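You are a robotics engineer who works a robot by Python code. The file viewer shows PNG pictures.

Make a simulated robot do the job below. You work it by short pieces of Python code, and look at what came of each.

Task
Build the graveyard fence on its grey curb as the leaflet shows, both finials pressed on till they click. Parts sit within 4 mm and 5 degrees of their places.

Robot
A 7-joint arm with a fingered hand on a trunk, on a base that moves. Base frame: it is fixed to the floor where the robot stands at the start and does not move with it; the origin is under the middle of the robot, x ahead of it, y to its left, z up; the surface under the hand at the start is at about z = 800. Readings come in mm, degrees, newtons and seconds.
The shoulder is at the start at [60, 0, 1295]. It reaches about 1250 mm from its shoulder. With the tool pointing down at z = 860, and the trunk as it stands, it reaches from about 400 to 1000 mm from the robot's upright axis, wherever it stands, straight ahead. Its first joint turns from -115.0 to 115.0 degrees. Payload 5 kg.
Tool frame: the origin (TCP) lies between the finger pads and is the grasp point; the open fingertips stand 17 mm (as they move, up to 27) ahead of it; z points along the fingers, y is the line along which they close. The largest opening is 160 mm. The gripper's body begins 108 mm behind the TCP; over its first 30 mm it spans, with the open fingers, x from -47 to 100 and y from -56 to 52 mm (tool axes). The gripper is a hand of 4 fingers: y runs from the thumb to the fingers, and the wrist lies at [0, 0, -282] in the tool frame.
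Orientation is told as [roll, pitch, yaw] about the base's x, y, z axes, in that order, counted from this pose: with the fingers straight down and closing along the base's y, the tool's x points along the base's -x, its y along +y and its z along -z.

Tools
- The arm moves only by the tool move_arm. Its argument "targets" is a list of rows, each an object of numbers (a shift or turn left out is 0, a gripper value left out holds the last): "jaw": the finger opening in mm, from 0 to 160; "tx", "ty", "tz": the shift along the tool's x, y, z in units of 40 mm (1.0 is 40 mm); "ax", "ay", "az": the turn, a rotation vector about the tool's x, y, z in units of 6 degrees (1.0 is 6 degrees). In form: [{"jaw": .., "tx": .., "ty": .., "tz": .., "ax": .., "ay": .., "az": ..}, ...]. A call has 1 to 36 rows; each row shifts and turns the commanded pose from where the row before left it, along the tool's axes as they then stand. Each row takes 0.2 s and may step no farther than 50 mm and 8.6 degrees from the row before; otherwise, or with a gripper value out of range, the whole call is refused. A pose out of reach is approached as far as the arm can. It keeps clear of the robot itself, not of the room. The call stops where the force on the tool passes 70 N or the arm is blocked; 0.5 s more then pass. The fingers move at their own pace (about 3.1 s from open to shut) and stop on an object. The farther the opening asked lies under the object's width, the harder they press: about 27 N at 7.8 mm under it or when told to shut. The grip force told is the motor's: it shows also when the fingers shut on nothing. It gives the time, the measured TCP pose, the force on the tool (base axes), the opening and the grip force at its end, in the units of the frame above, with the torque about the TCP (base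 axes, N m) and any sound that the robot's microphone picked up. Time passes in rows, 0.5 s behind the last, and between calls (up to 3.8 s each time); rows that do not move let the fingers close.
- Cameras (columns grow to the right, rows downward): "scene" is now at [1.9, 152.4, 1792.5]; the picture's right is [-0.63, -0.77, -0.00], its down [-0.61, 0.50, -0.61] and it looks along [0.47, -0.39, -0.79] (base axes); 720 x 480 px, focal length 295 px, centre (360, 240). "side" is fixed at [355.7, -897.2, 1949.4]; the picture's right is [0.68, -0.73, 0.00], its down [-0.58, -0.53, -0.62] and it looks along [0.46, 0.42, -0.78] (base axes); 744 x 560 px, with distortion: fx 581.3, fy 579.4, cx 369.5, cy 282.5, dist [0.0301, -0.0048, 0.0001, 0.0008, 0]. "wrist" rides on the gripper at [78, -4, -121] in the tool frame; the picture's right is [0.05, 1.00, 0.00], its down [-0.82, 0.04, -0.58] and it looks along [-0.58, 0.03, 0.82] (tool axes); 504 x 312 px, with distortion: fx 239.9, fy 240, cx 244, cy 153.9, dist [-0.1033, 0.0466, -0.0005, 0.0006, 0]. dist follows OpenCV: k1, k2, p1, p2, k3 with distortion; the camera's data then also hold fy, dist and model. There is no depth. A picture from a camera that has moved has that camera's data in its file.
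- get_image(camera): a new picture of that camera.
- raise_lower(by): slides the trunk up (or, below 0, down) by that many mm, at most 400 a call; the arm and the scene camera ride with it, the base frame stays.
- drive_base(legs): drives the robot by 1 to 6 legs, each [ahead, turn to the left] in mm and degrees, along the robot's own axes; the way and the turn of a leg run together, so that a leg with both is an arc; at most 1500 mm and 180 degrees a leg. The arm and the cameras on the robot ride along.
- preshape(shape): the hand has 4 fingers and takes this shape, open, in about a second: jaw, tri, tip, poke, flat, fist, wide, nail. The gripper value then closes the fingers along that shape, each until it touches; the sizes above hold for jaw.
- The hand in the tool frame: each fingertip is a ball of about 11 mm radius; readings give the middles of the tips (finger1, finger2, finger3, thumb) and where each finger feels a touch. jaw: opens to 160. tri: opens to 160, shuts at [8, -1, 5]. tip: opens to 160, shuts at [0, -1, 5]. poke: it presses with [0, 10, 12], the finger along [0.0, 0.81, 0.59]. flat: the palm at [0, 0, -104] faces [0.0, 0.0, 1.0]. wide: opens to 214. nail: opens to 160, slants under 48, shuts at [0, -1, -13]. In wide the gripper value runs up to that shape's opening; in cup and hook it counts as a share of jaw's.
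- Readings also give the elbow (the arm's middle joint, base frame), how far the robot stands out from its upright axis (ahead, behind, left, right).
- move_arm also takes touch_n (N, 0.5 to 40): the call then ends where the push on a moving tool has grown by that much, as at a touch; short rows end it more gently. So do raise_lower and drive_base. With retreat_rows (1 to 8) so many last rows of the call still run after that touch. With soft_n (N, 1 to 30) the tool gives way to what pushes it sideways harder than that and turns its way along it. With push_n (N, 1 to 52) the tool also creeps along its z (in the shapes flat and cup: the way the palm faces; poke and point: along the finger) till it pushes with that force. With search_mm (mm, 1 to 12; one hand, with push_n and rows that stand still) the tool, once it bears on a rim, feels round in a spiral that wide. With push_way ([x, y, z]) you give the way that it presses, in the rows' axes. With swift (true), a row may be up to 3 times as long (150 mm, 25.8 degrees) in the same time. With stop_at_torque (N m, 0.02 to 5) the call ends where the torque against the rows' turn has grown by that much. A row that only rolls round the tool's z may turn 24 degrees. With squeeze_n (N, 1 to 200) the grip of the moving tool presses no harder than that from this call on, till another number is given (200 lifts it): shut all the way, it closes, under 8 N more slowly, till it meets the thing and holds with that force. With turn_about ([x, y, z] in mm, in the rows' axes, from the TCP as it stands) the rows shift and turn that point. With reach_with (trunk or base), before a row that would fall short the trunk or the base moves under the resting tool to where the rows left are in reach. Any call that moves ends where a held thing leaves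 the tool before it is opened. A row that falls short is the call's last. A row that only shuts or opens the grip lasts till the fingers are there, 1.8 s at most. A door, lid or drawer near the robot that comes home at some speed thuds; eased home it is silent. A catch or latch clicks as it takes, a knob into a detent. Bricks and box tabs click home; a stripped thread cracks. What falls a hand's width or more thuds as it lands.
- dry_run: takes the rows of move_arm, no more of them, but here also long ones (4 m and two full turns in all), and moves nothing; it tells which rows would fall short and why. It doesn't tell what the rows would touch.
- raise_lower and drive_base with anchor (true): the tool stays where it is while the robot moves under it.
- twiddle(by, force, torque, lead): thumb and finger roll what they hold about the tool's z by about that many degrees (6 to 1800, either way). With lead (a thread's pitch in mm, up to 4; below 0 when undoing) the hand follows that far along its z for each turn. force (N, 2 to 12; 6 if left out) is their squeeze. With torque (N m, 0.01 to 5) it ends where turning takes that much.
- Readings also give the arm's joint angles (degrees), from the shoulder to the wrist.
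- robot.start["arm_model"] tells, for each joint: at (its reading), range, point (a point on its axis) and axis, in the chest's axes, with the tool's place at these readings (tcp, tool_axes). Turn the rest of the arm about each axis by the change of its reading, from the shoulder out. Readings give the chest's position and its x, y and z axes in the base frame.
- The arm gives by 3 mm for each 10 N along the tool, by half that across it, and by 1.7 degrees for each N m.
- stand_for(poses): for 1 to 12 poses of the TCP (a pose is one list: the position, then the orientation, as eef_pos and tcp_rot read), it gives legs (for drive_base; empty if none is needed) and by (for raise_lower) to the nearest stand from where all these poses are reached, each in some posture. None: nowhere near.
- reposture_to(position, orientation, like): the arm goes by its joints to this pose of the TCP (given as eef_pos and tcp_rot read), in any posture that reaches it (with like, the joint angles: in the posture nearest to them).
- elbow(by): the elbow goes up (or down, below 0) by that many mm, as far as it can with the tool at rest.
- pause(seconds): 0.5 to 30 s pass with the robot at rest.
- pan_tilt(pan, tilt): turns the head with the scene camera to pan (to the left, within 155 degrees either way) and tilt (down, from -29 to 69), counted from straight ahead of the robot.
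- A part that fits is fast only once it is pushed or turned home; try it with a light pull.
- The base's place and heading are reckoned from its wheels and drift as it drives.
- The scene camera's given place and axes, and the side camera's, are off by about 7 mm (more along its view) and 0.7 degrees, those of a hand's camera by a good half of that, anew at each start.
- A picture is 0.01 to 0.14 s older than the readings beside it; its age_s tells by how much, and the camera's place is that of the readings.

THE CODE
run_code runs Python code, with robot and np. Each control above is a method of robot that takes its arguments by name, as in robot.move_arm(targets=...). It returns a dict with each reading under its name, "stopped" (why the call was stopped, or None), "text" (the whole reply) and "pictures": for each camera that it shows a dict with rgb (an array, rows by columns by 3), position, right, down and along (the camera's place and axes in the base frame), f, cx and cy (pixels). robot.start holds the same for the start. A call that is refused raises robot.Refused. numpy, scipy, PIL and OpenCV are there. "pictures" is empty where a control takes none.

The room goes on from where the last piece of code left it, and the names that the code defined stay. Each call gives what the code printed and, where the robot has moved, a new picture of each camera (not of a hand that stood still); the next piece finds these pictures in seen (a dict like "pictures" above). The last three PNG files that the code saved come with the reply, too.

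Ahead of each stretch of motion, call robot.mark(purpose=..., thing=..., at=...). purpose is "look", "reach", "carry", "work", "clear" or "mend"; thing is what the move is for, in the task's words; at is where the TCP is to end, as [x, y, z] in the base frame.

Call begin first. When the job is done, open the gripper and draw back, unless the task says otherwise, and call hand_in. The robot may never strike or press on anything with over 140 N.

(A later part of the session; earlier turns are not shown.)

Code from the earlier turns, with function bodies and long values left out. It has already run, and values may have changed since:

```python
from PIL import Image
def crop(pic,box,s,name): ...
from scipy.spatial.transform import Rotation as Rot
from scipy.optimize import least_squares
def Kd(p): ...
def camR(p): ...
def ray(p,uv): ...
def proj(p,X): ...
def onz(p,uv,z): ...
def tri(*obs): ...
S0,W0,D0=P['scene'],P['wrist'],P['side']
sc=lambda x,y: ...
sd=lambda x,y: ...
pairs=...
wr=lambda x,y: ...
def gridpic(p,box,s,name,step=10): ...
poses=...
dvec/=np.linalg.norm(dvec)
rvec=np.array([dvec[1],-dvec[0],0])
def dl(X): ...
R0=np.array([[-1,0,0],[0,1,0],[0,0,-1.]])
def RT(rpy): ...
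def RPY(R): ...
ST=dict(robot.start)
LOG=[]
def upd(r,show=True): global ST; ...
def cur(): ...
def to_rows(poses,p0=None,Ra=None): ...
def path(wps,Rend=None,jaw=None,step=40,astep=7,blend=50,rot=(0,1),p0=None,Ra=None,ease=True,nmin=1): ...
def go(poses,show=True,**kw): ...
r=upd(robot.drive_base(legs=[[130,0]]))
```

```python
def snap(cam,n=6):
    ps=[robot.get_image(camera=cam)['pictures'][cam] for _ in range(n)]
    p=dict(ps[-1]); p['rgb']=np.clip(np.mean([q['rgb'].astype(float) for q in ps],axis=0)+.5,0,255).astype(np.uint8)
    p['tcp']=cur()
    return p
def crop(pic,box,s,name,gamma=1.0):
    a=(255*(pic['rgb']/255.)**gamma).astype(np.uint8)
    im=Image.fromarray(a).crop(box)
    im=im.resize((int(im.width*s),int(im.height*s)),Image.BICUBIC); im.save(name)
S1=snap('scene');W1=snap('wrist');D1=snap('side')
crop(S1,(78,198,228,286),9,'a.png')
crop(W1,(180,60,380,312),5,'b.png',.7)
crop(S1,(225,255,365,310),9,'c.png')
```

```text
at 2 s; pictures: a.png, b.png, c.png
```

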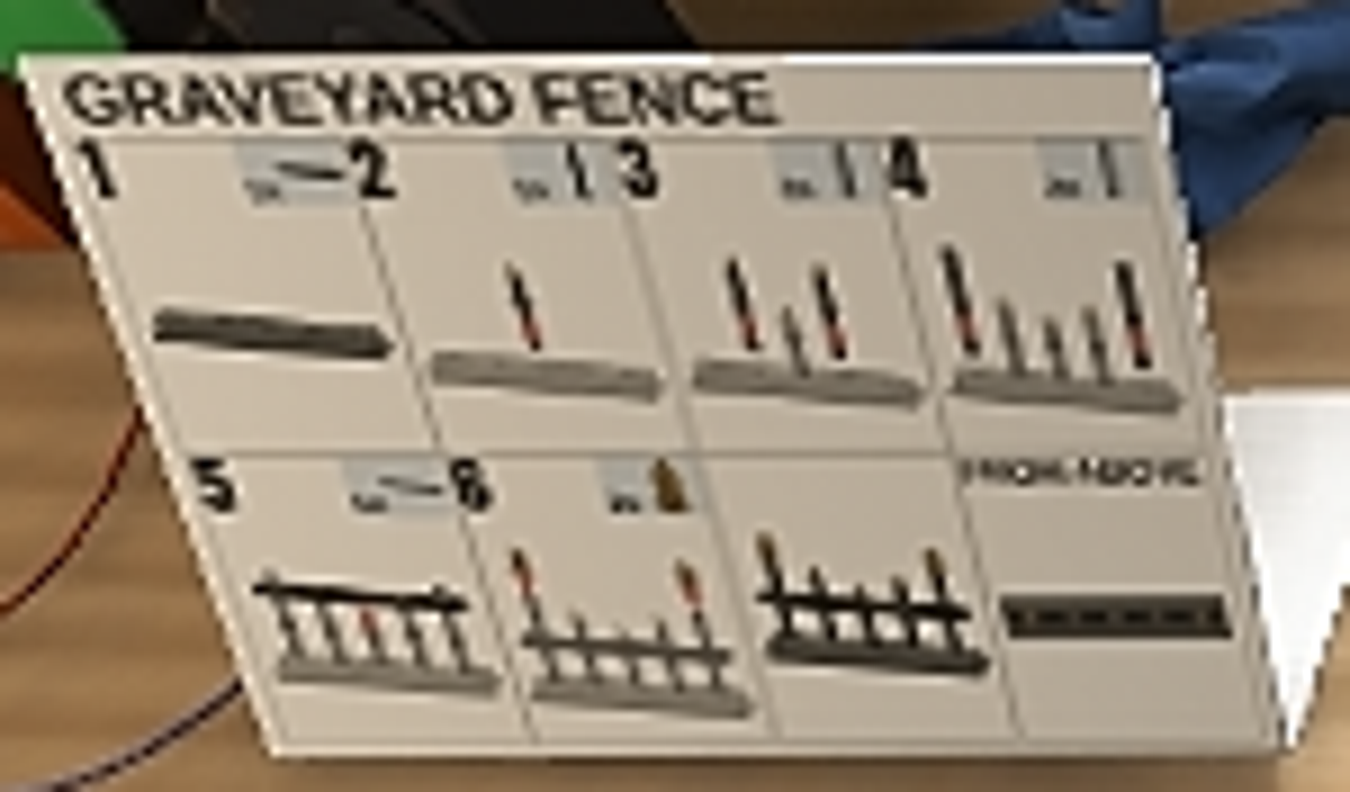

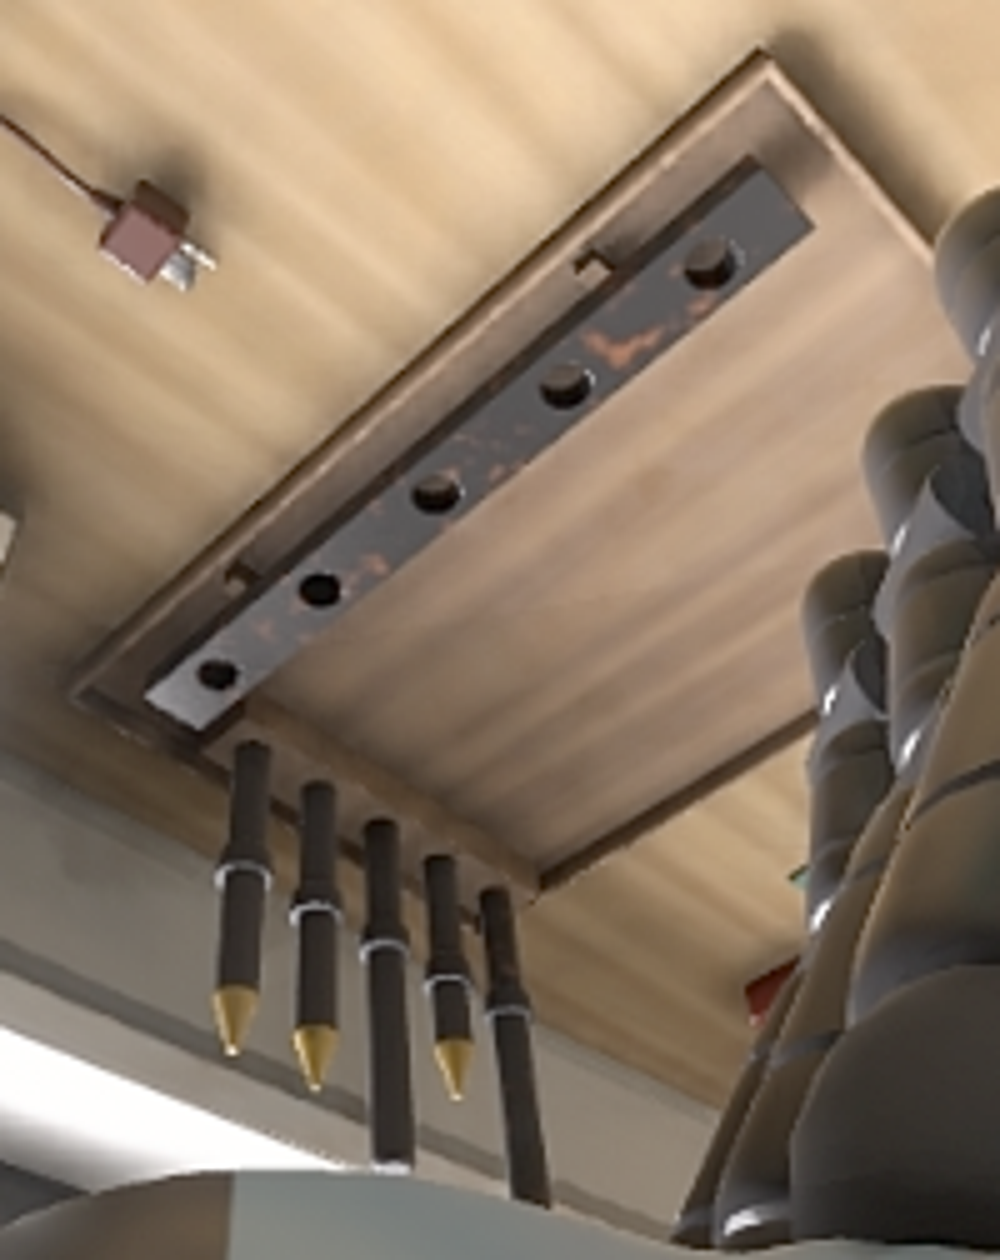

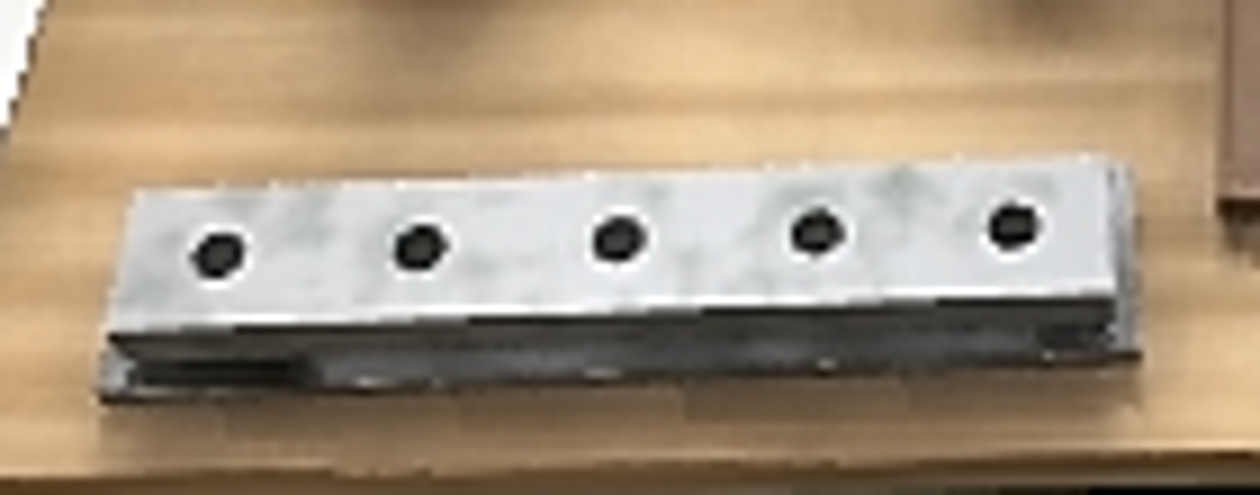

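```python
PIC={'S0':(S0,'scene',0),'W0':(W0,'wrist',0),'D0':(D1,'side',1),'S1':(S1,'scene',1),'W1':(W1,'wrist',1)}
OBS=[]
def add(pic,box0,s,d,sig=.4):
    for k,(x,y) in d.items():
        OBS[:]=[o for o in OBS if not(o[0]==pic and o[1]==k)]
        OBS.append((pic,k,np.array([box0[0]+x/s-.5,box0[1]+y/s-.5]),sig))
add('S0',(210,130),5,{k:v[0] for k,v in pairs.items() if k not in('p4',)})
add('D0',(160,220),3.5,{k:v[1] for k,v in pairs.items()})
add('D0',(380,300),7,{'p1':(225,106),'p2':(249,353),'p3':(301,413),'p4':(332,618),'p5':(373,793)})
rr={'r1':((772,318),(296,1015)),'r2':((624,428),(445,989)),'r3':((489,527),(594,966)),'r4':((368,617),(741,943)),'r5':((259,695),(884,921)),
 'rc1':((826,226),(222,1061)),'rc2':((878,277),(221,993)),'rc3':((180,716),(963,946)),'rc4':((238,750),(950,882))}
add('W0',(180,110),6,{k:v[0] for k,v in rr.items()}); add('D0',(160,220),3.5,{k:v[1] for k,v in rr.items()})
add('W1',(180,60),5,{'r1':(712,263),'r2':(567,386),'r3':(437,494),'r4':(321,589),'r5':(218,674),'rc1':(762,168),'rc2':(814,228),'rc3':(145,695),'rc4':(197,732),'p5':(232,1051),'p4':(315,1086),'p2':(457,1097)})
add('S1',(225,255),9,{'h1':(219,255),'h2':(420,246),'h3':(619,239),'h4':(818,231),'h5':(1013,226),'curbc':(1108,158),'curbc2':(1113,297),'curbc3':(135,190)})
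CAL={'wrist':np.zeros(6),'scene':np.zeros(6),'side':np.zeros(6),'odo':np.zeros(3)}
def fix(p,cam,era=1,cal=None,extra=None):
    cal=cal or CAL; e=cal[cam].copy()
    if extra is not None: e=e+extra
    R=camR(p); pos=np.array(p['position'],float)+R.T@e[:3]
    Rn=Rot.from_rotvec(np.radians(e[3:])).as_matrix()@R
    if era==0:
        o=cal['odo']; Z=Rot.from_euler('z',o[2],degrees=True).as_matrix(); pos=Z@pos+[o[0],o[1],0]; Rn=Rn@Z.T
    q=dict(p); q.update(position=pos,right=Rn[0],down=Rn[1],along=Rn[2]); return q
PT={}
def BA(extra=None,verbose=True):
    global CAL
    names=sorted({o[1] for o in OBS if sum(q[1]==o[1] for q in OBS)>1})
    obs=[o for o in OBS if o[1] in names]
    pics=list(PIC)
    X0=[]
    for n in names:
        X0.append(PT[n] if n in PT else tri(*[(fix(*PIC[o[0]]),o[2]) for o in obs if o[1]==n])[0])
    x0=np.r_[CAL['wrist'],CAL['scene'],CAL['side'],CAL['odo'],np.zeros(6*len(pics)),np.ravel(X0)]
    def un(x): return {'wrist':x[:6],'scene':x[6:12],'side':x[12:18],'odo':x[18:21]},x[21:21+6*len(pics)].reshape(-1,6),dict(zip(names,x[21+6*len(pics):].reshape(-1,3)))
    by={k:[o for o in obs if o[0]==k] for k in pics}
    def res(x,det=False):
        cal,ex,pt=un(x); out=[];D={}
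        for i,k in enumerate(pics):
            if not by[k]: continue
            q=fix(*PIC[k],cal=cal,extra=ex[i]); e=proj(q,[pt[o[1]] for o in by[k]])-np.array([o[2] for o in by[k]])
            D[k]={o[1]:ee for o,ee in zip(by[k],e)}
            out.append((e/np.array([o[3] for o in by[k]])[:,None]).ravel())
        out+= [cal['wrist']/[2.5,2.5,3,.3,.3,.3],cal['scene']/[5,5,8,.5,.5,.5],cal['side']/[5,5,8,.5,.5,.5],cal['odo']/[3,3,.3],(ex/[.4,.4,.4,.06,.06,.06]).ravel()]
        for a in 'hr':
            H=[pt.get(a+str(i)) for i in range(1,6)]
            if all(h is not None for h in H):
                H=np.array(H); out+=[np.diff(H,2,axis=0).ravel()/.1,np.diff(H[:,2])/.1]
        if extra: out+=extra(cal,pt)
        return D if det else np.concatenate([np.ravel(o) for o in out])
    s=least_squares(res,x0,loss='soft_l1',f_scale=2,x_scale='jac')
    CAL,ex,pt=un(s.x); PT.update(pt)
    for i,k in enumerate(pics): EX[k]=ex[i]
    if verbose:
        print({k:v.round(2).tolist() for k,v in CAL.items()})
        for k,d in res(s.x,True).items():
            print(k,'rms %.2f'%np.sqrt(np.mean(np.square(list(d.values())))),{n:e.round(1).tolist() for n,e in d.items() if np.abs(e).max()>.9})
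        for n in names: print(n,PT[n],dl(PT[n]))
EX={}
BA()
```

```text
{'wrist': [0.7, -0.26, -1.97, 0.05, 0.0, 0.49], 'scene': [-3.84, -0.35, 13.99, 0.11, 0.26, 0.51], 'side': [2.39, 2.62, -3.26, -0.23, -0.17, -0.62], 'odo': [-2.18, 2.2, -0.12]}
S0 rms 0.14 {}
W0 rms 0.20 {}
D0 rms 0.16 {}
S1 rms 0.14 {}
W1 rms 0.17 {}
curbc [ 624.5 -178.9  824.2] [ 601.  -246.6  824.2]
curbc2 [ 570.9 -141.2  826.1] [ 535.5 -243.   826.1]
curbc3 [861.7 146.1 826.2] [ 585.6 -648.8  826.2]
f1 [ 610.8 -329.3  850.1] [ 683.4 -120.2  850.1]
f2 [ 557.  -344.4  850.8] [650.6 -75.  850.8]
h1 [812.8 132.4 828. ] [ 555.8 -607.7  828. ]
h2 [765.   67.1 828. ] [ 558.7 -526.8  828. ]
h3 [717.2   1.8 828. ] [ 561.7 -446.   828. ]
h4 [669.4 -63.4 828. ] [ 564.6 -365.1  828. ]
h5 [ 621.6 -128.7  828. ] [ 567.6 -284.2  828. ]
p1 [ 899.8 -514.6 1016.2] [1025.  -153.9 1016.2]
p2 [ 867.4 -553.6  966.2] [1023.8 -103.2  966.2]
p3 [ 836.6 -592.9 1014.9] [1024.   -53.3 1014.9]
p4 [ 803.7 -631.6  994.9] [1022.2   -2.4  994.9]
p5 [ 770.8 -671.   996.7] [1020.8   48.8  996.7]
r1 [ 453.3 -485.9  822.7] [656.9 100.3 822.7]
r2 [ 516.1 -536.9  822.7] [737.8 101.5 822.7]
r3 [ 578.8 -587.9  822.7] [818.7 102.6 822.7]
r4 [ 641.6 -639.   822.7] [899.5 103.8 822.7]
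r5 [ 704.3 -690.   822.7] [980.4 104.9 822.7]
rc1 [ 411.8 -473.6  818.2] [616.7 116.4 818.2]
rc2 [ 434.  -446.5  820.7] [617.3  81.4 820.7]
rc3 [ 722.6 -730.4  823.1] [1019.8  125.3  823.1]
rc4 [ 745.4 -702.6  825.8] [1020.4   89.4  825.8]
trayFL [ 588.4 -211.9  799.7] [ 593.1 -198.4  799.7]
at 2 s; pictures: none, as the robot has not moved
```

```python
YR=51.0
robot.mark(purpose="reach",thing="short middle picket",at=[862,-554,1068])
upd(robot.preshape(shape="tip"))
r=go(path([[800,-565,1130],[862,-554,1068]],RT([0,0,YR]),jaw=46,step=45,blend=120,rot=(0,.9)))
```

```text
t: 2.6
eef_pos: [328.6, -653.7, 1154.7]
tcp_rot: [0.0, 0.0, 0.0]
contact_force: [-0.9, -0.9, 0.2]
wrist_torque: [0.01, 0.02, 0.02]
gripper_width: 159.9
grip_force: 0.1
fingertips: [[29.6, 120.5, -11.2], [-0.7, 89.9, 7.4], [-29.7, 119.8, -11.3], [0.4, -93.4, 4.2]]
joint angles: [37.8, 45.0, -58.9, 99.9, -136.3, -61.2, -22.0]
elbow: [455.6, -255.7, 1630.7]
robot x, y, heading: [129.1, 3.3, -0.0]
chest position: [128.9, 1.6, 1294.8]
t: 6.1
eef_pos: [859.5, -554.9, 1070.5]
tcp_rot: [0.0, 0.3, 51.1]
contact_force: [-0.6, 0.0, 0.4]
wrist_torque: [0.05, -0.03, 0.0]
gripper_width: 46.0
grip_force: 0.1
fingertips: [[29.7, 121.6, -12.1], [-0.1, 32.8, 7.0], [-29.3, 121.8, -12.0], [0.2, -34.7, 4.4]]
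joint angles: [20.0, 64.0, -43.3, 60.6, -139.0, -69.2, -20.8]
elbow: [615.1, -185.9, 1486.0]
joints allow a turn about the tool's z of: [200.0, -160.0]
robot x, y, heading: [129.1, 3.3, -0.0]
chest position: [128.8, 1.7, 1294.8]
at 6 s; pictures: scene, wrist, side
```

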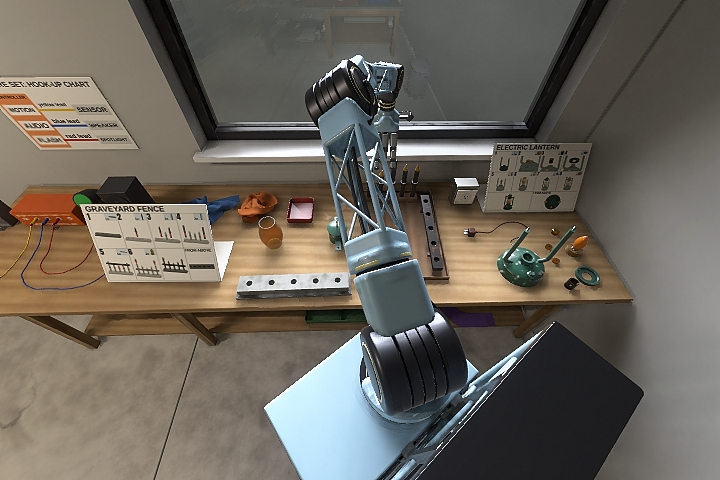

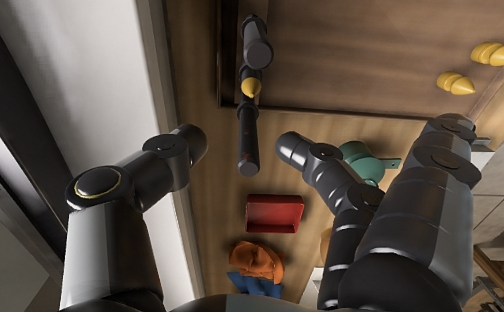

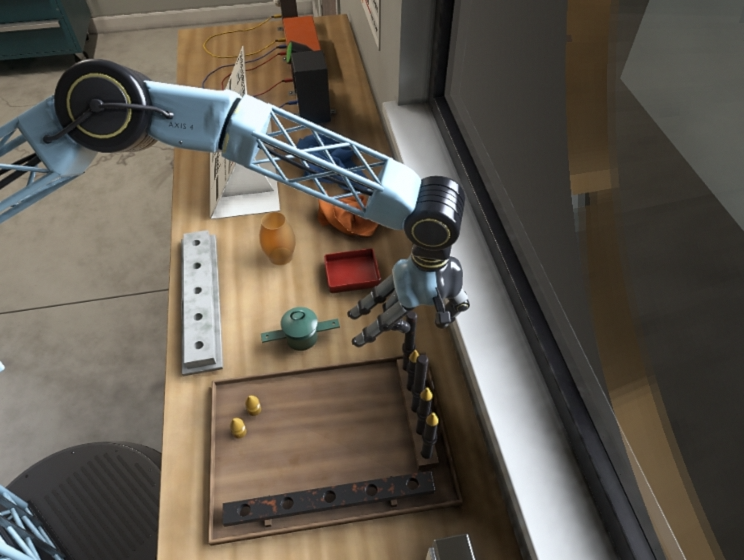

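```python
def snap(cam,n=6):
    global ST
    rs=[robot.get_image(camera=cam) for _ in range(n)]
    ps=[r['pictures'][cam] for r in rs]
    if 'eef_pos' in rs[-1]: ST=rs[-1]
    p=dict(ps[-1]); p['rgb']=np.clip(np.mean([q['rgb'].astype(float) for q in ps],axis=0)+.5,0,255).astype(np.uint8)
    p['tcp']=cur(); p['tips']=ST.get('fingertips')
    return p
W2=snap('wrist');S2=snap('scene');D2=snap('side')
print(ST['text'],W2['position'],W2['tcp'])
crop(W2,(150,0,350,200),6,'a.png',.6)
crop(W2,(0,0,504,312),2.8,'b.png',.7)
crop(D2,(330,220,500,400),6,'c.png',.7)
```

```text
t: 6.1
eef_pos: [859.5, -554.9, 1070.5]
tcp_rot: [0.0, 0.3, 51.1]
contact_force: [-0.6, 0.0, 0.4]
wrist_torque: [0.05, -0.03, 0.0]
gripper_width: 46.0
grip_force: 0.1
shape: tip
fingertips: [[29.7, 121.6, -12.1], [-0.1, 32.8, 7.0], [-29.3, 121.8, -12.0], [0.2, -34.7, 4.4]]
joint angles: [20.0, 64.0, -43.3, 60.6, -139.0, -69.2, -20.8]
elbow: [615.1, -185.9, 1486.0]
joints allow a turn about the tool's z of: [200.0, -160.0]
trunk travel left (down, up): [-650.0, 340.0]
robot x, y, heading: [129.1, 3.3, -0.0]
stands out: [808.0, 310.0, 350.0, 647.0]
chest position: [128.8, 1.7, 1294.8]
chest axes: [[1.0, -0.0009, 0.0001], [0.0009, 1.0, 0.0001], [-0.0001, -0.0001, 1.0]]
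head pan, tilt: [-39.2, 52.3] [ 814.4 -619.1 1190.6] (array([ 859.5, -554.9, 1070.5]), array([[-0.6, -0.8, -0. ],
       [-0.8,  0.6, -0. ],
       [ 0. , -0. , -1. ]]))
at 6 s; pictures: a.png, b.png, c.png
```

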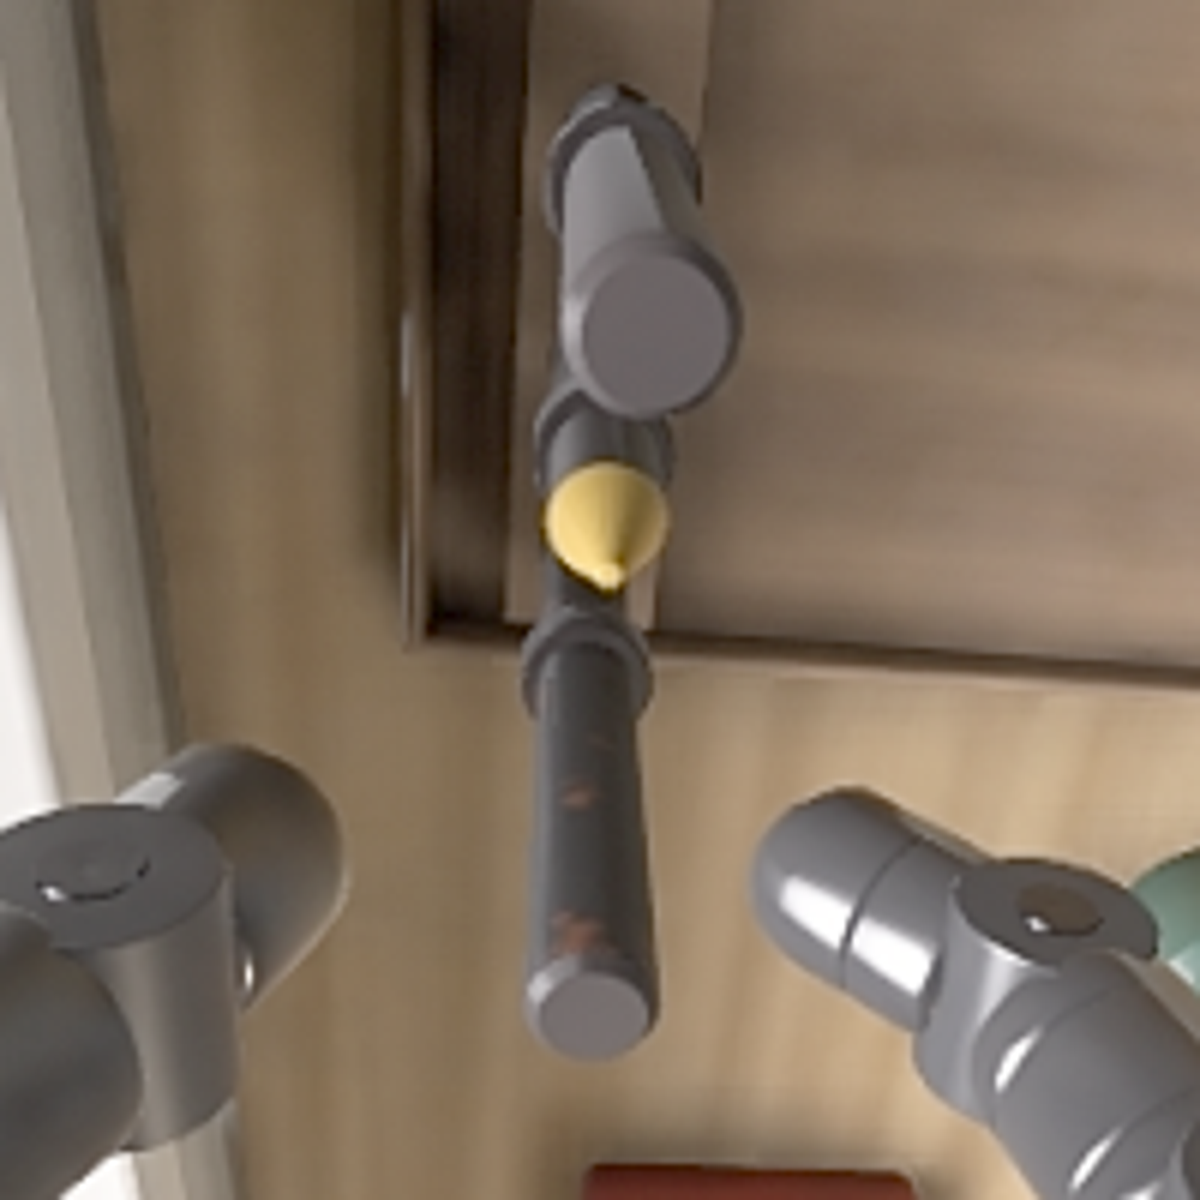

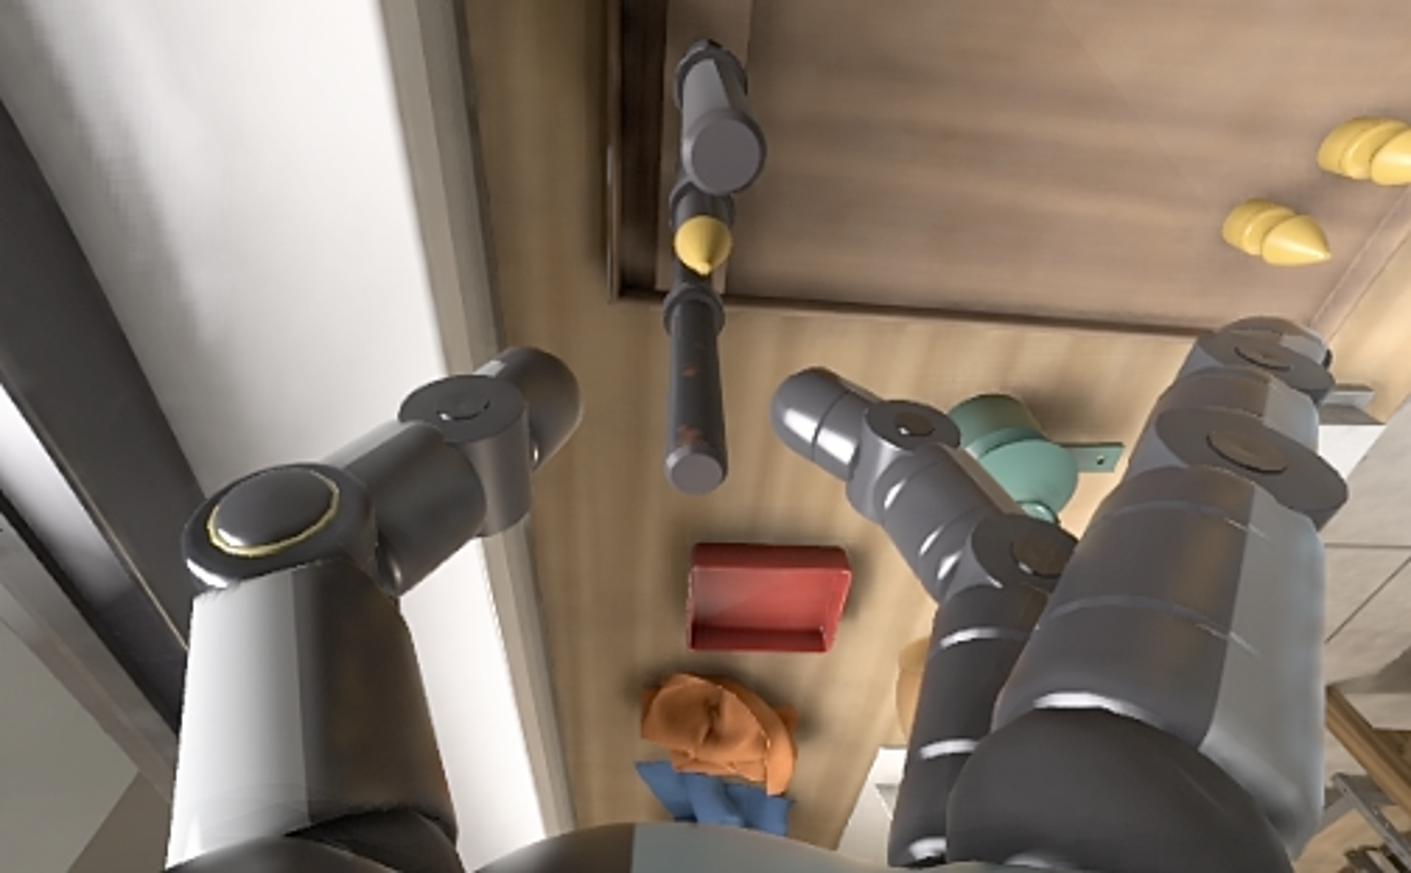

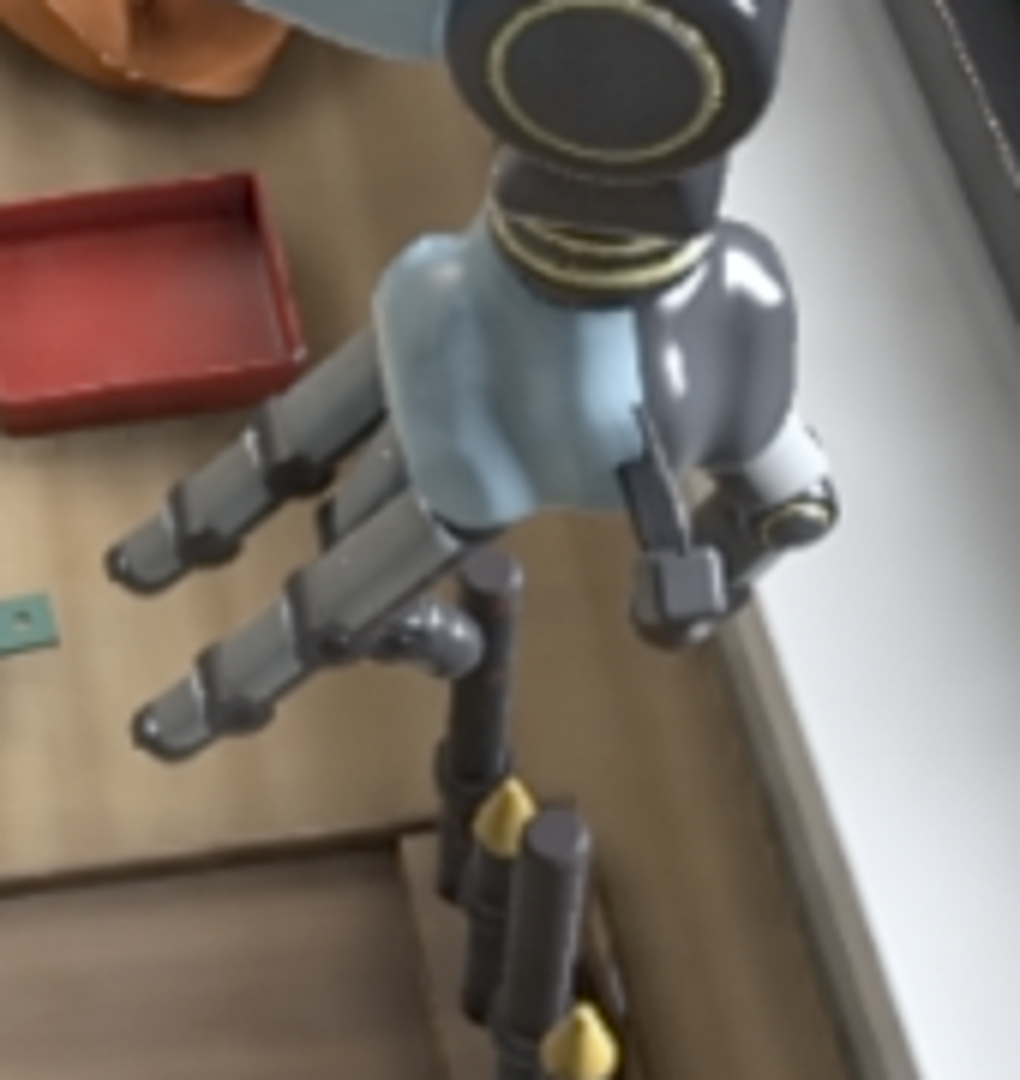

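```python
PIC['W2']=(W2,'wrist',1);PIC['S2']=(S2,'scene',1)
add('W2',(150,0),6,{'p3':(655,332),'p1':(591,1015),'p2':(608,577)})
add('W2',(0,0),2.8,{'f1':(1328,255)},.6)
def tool2w(p,X): return p['tcp'][0]+p['tcp'][1]@np.array(X,float)
def w2tool(p,X): return p['tcp'][1].T@(np.array(X,float)-p['tcp'][0])
TIPOBS=[(W2,[-0.1,32.8,7.0],(150+842/6-.5,878/6-.5)),(W2,[0.2,-34.7,4.4],(150+232/6-.5,862/6-.5))]
print([proj(W2,tool2w(W2,t))-uv for _,t,uv in TIPOBS])
def ex1(cal,pt):
    return [(proj(fix(p,'wrist',cal=cal),tool2w(p,t))[0]-uv)/1.5 for p,t,uv in TIPOBS]
BA(ex1)
print(ex1(CAL,PT))
q=fix(W2,'wrist')
def ontool(p,uv,x):
    o,v=ray(fix(p,'wrist'),uv); o=w2tool(p,o); v=p['tcp'][1].T@v; return o+v*(x-o[0])/v[0]
for x in (0,8,15): print(x,[ontool(W2,(u/2.8,v/2.8),x) for u,v in[(272,510),(183,545),(460,405),(400,412),(167,865)]])
for z in (950,965,980): print(z,[dl(onz(q,(u/2.8,v/2.8),z)) for u,v in [(380,0),(445,370),(548,835)]],dl(onz(fix(D1,'side'),(480,400),z)),dl(onz(fix(S1,'scene'),(330,151),z)))
crop(D1,(440,340,520,420),10,'a.png');crop(S1,(300,135,360,175),14,'b.png')
```

```text
[array([[ 7.9, -3.3]]), array([[ 0.9, -3.5]])]
{'wrist': [2.32, -2.37, -9.05, 0.2, -0.22, 0.78], 'scene': [-0.2, -0.82, 11.68, 0.17, -0.04, 0.98], 'side': [-1.14, 1.77, -0.07, -0.11, 0.27, -0.29], 'odo': [-0.6, 1.28, -0.09]}
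S0 rms 0.15 {}
W0 rms 0.21 {}
D0 rms 0.18 {}
S1 rms 0.14 {}
W1 rms 0.18 {}
W2 rms 0.11 {}
curbc [ 610.  -181.6  837.1] [ 591.2 -235.6  837.1]
curbc2 [ 556.9 -144.6  838.9] [ 526.7 -231.7  838.9]
curbc3 [840.4 140.3 839.1] [ 572.5 -631.   839.1]
f1 [ 597.3 -330.7  864.4] [ 673.7 -110.7  864.4]
f2 [ 545.  -345.5  863.8] [641.8 -66.7 863.8]
h1 [792.6 126.7 840.8] [ 543.5 -590.7  840.8]
h2 [746.2  62.1 840.8] [ 547.1 -511.2  840.8]
h3 [699.7  -2.6 840.7] [ 550.7 -431.7  840.7]
h4 [653.2 -67.2 840.7] [ 554.3 -352.1  840.7]
h5 [ 606.8 -131.9  840.7] [ 557.9 -272.6  840.7]
p1 [ 884.4 -510.7 1026.7] [1010.5 -147.4 1026.7]
p2 [ 853.4 -549.6  976.7] [1010.4  -97.7  976.7]
p3 [ 822.4 -587.8 1026.6] [1009.7  -48.4 1026.6]
p4 [ 791.4 -626.6 1004.7] [1009.4    1.2 1004.7]
p5 [ 759.5 -665.6 1006.2] [1008.5   51.6 1006.2]
r1 [ 444.2 -485.6  835.2] [649.5 105.8 835.2]
r2 [ 506.5 -535.4  835.2] [729.3 106.2 835.2]
r3 [ 568.8 -585.2  835.2] [809.1 106.7 835.2]
r4 [ 631.1 -635.   835.2] [888.8 107.2 835.2]
r5 [ 693.4 -684.9  835.2] [968.6 107.7 835.2]
rc1 [ 403.  -474.   831.3] [610.  122.2 831.3]
rc2 [ 424.6 -447.2  833.8] [610.4  87.8 833.8]
rc3 [ 711.8 -724.6  835.5] [1007.7  127.5  835.5]
rc4 [ 733.9 -697.   838.4] [1007.9   92.2  838.4]
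trayFL [ 574.6 -214.5  813.2] [ 583.8 -187.8  813.2]
[array([0.4, 0.5]), array([-0.2, -0.4])]
0 [array([  0. , -74.2, -37. ]), array([  0. , -85.2, -47.1]), array([  0. , -49.2,   0.7]), array([  0. , -61.7,  -3.3]), array([  0. , -57.1, -95.9])]
8 [array([  8. , -67.6, -45.3]), array([  8. , -77.6, -54.4]), array([  8. , -44.9, -11. ]), array([  8. , -56.3, -14.7]), array([  8. , -52.1, -98.6])]
15 [array([ 15. , -61.9, -52.5]), array([ 15. , -70.9, -60.8]), array([ 15. , -41.2, -21.3]), array([ 15. , -51.5, -24.6]), array([  15. ,  -47.7, -101.1])]
950 [array([1118.7,  -22.3,  950. ]), array([1115.9, -159.3,  950. ]), array([1102.5, -603.7,  950. ])] [1112.3   13.8  950. ] [1174.1 -326.7  950. ]
965 [array([1112.7,  -21.6,  965. ]), array([1110.1, -150.3,  965. ]), array([1097.5, -567.7,  965. ])] [1108.2   20.9  965. ] [1153.2 -324.4  965. ]
980 [array([1106.8,  -21. ,  980. ]), array([1104.4, -141.4,  980. ]), array([1092.6, -531.7,  980. ])] [1104.   28.  980.] [1132.4 -322.2  980. ]
at 6 s; pictures: a.png, b.png
```

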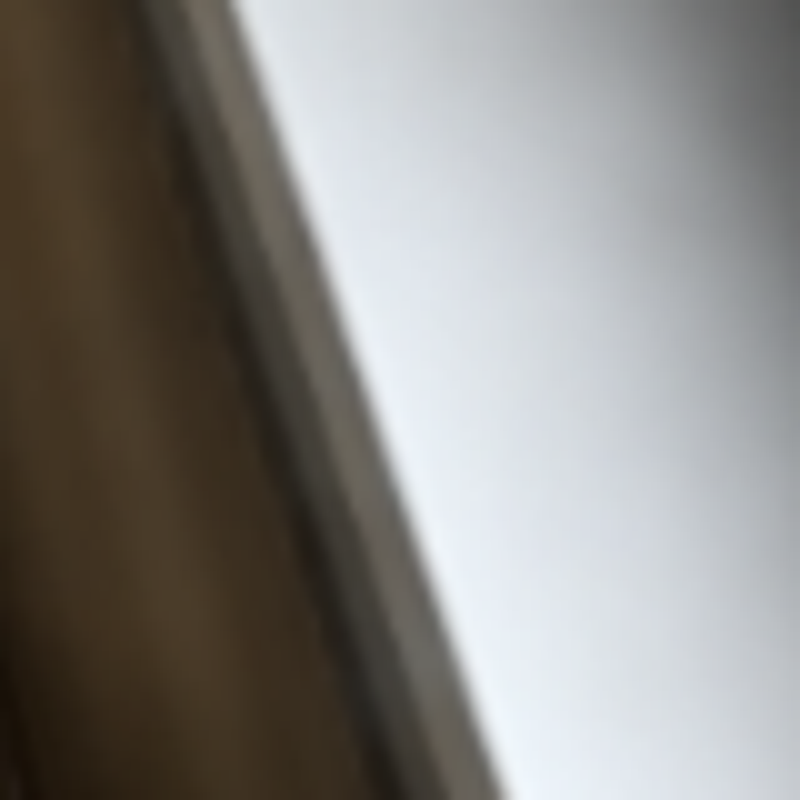

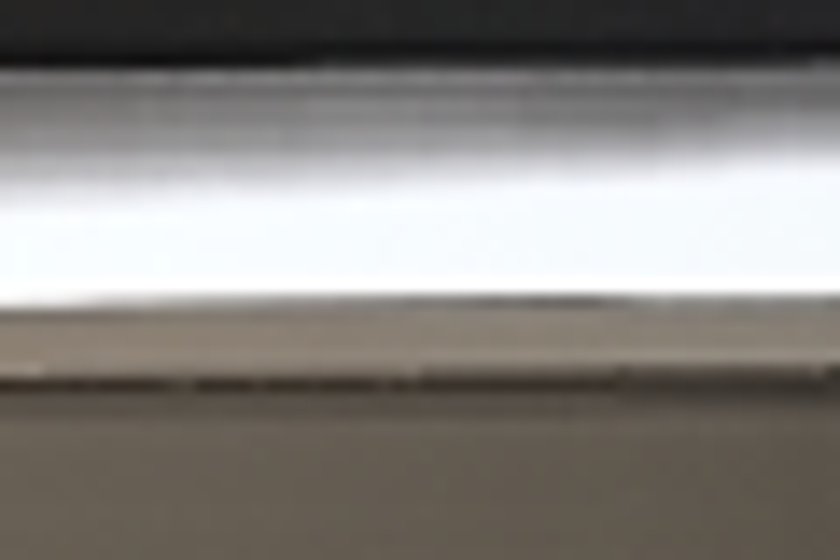

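```python
def F(k): return fix(*PIC[k],extra=EX.get(k))
def zon(p,uv,xy):
    o,v=ray(p,uv); t=((np.array(xy[:2])-o[:2])@v[:2])/(v[:2]@v[:2]); X=o+t*v; return X
from PIL import ImageDraw
def overlay(p,box,s,name,lines=(),pts=(),gamma=.7):
    a=(255*(p['rgb']/255.)**gamma).astype(np.uint8)
    im=Image.fromarray(a).crop(box); im=im.resize((int(im.width*s),int(im.height*s)),Image.BICUBIC); d=ImageDraw.Draw(im)
    T=lambda X:(proj(p,X)+.5-box[:2])*s
    for L,c in lines: d.line([tuple(u) for u in T(L)],fill=c,width=1)
    for X,c,t in pts:
        u=T(X)[0]; d.ellipse([u[0]-2,u[1]-2,u[0]+2,u[1]+2],fill=c); d.text((u[0]+4,u[1]-4),t,fill=c)
    im.save(name)
def circ(C,r,ax=(0,0,1)):
    ax=np.array(ax,float);ax/=np.linalg.norm(ax);a=np.cross(ax,[1,0,0]);a/=np.linalg.norm(a);b=np.cross(ax,a)
    t=np.linspace(0,2*np.pi,49)[:,None]; return np.array(C)+r*(np.cos(t)*a+np.sin(t)*b)
pts=[([*PT[n][:2],z],'red',str(z)) for n in('p5','p2') for z in range(830,1010,10)]
overlay(F('W1'),(210,195,300,305),11,'a.png',pts=pts)
overlay(F('W2'),(215,0,295,190),6.5,'b.png',lines=[(circ(PT['p3'],8),'red'),(circ(PT['p1'],8),'red'),(circ(PT['p3']-[0,0,3],11),'cyan'),(circ(PT['p1']-[0,0,3],11),'cyan'),(circ(PT['p2']-[0,0,25],11),'cyan')]+[(circ([*PT[n][:2],920],14),'lime') for n in('p1','p2','p3')])
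```

```text
at 6 s; pictures: a.png, b.png
```

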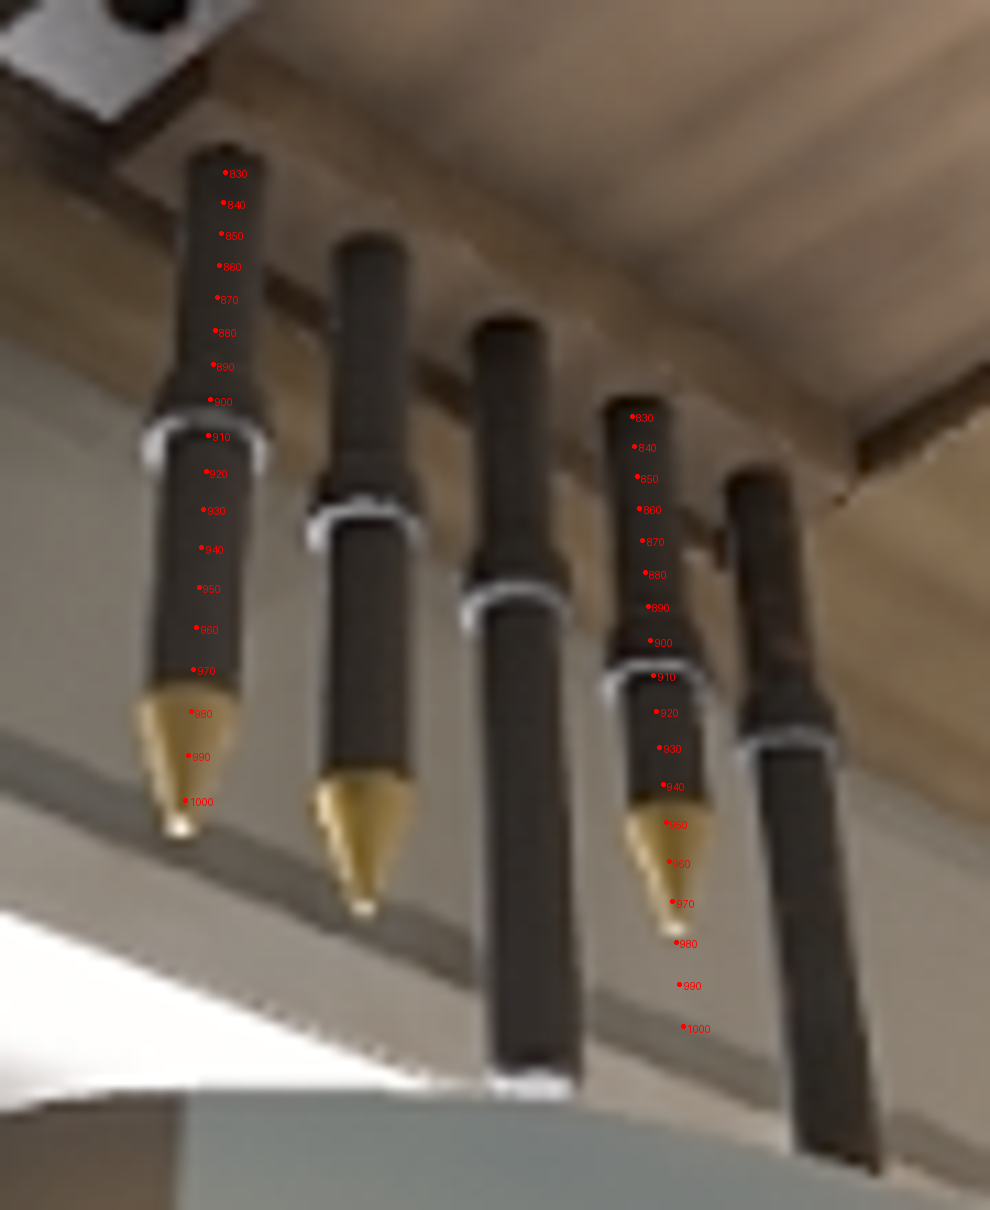

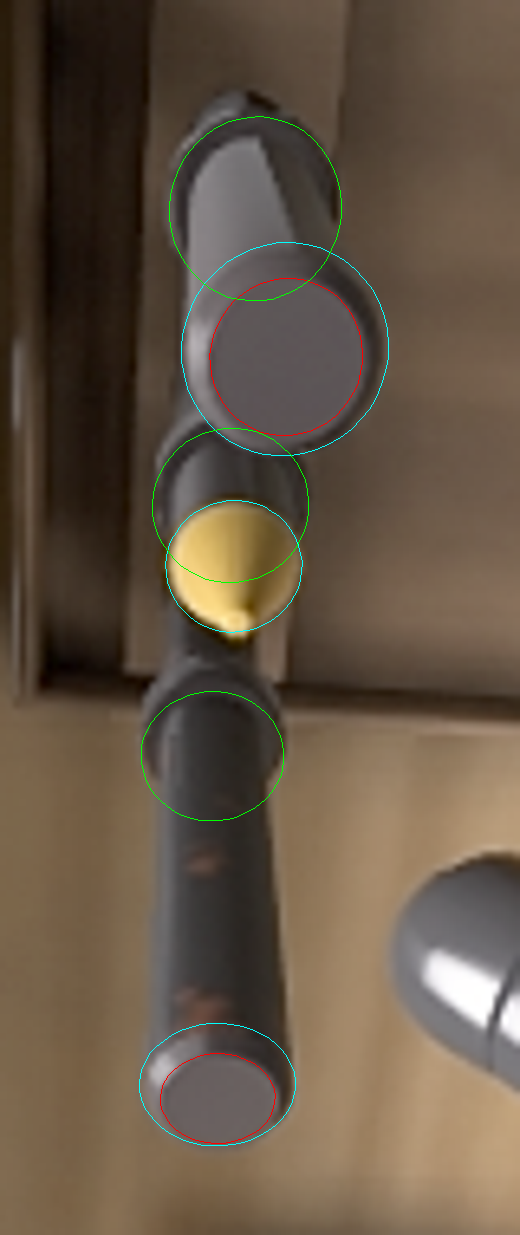

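```python
def ty(yaw): return RT([0,0,yaw])[:,1]
G=np.array([*PT['p2'][:2],942.])+ty(YR)*1.0
robot.mark(purpose="reach",thing="short middle picket",at=G.round().tolist())
r=go(path([G+[0,0,85],G],RT([0,0,YR]),step=30,blend=30))
print(G)
W3=snap('wrist')
crop(W3,(130,0,380,250),4.8,'a.png',.6)
```

```text
t: 7.7
eef_pos: [854.3, -548.8, 940.4]
tcp_rot: [0.1, -0.4, 50.6]
contact_force: [-0.7, 0.6, 0.7]
wrist_torque: [0.0, 0.02, 0.0]
gripper_width: 45.9
grip_force: 0.0
fingertips: [[29.7, 121.6, -12.1], [-0.1, 32.8, 7.0], [-29.3, 121.8, -12.0], [0.2, -34.7, 4.4]]
joint angles: [21.1, 71.0, -39.5, 62.5, -135.8, -60.4, -22.5]
elbow: [631.8, -198.0, 1423.4]
joints allow a turn about the tool's z of: [200.0, -160.0]
robot x, y, heading: [129.1, 3.3, 0.1]
chest position: [129.1, 1.7, 1294.5]
[ 852.7 -549.   942. ]
at 8 s; pictures: scene, wrist, side, a.png
```

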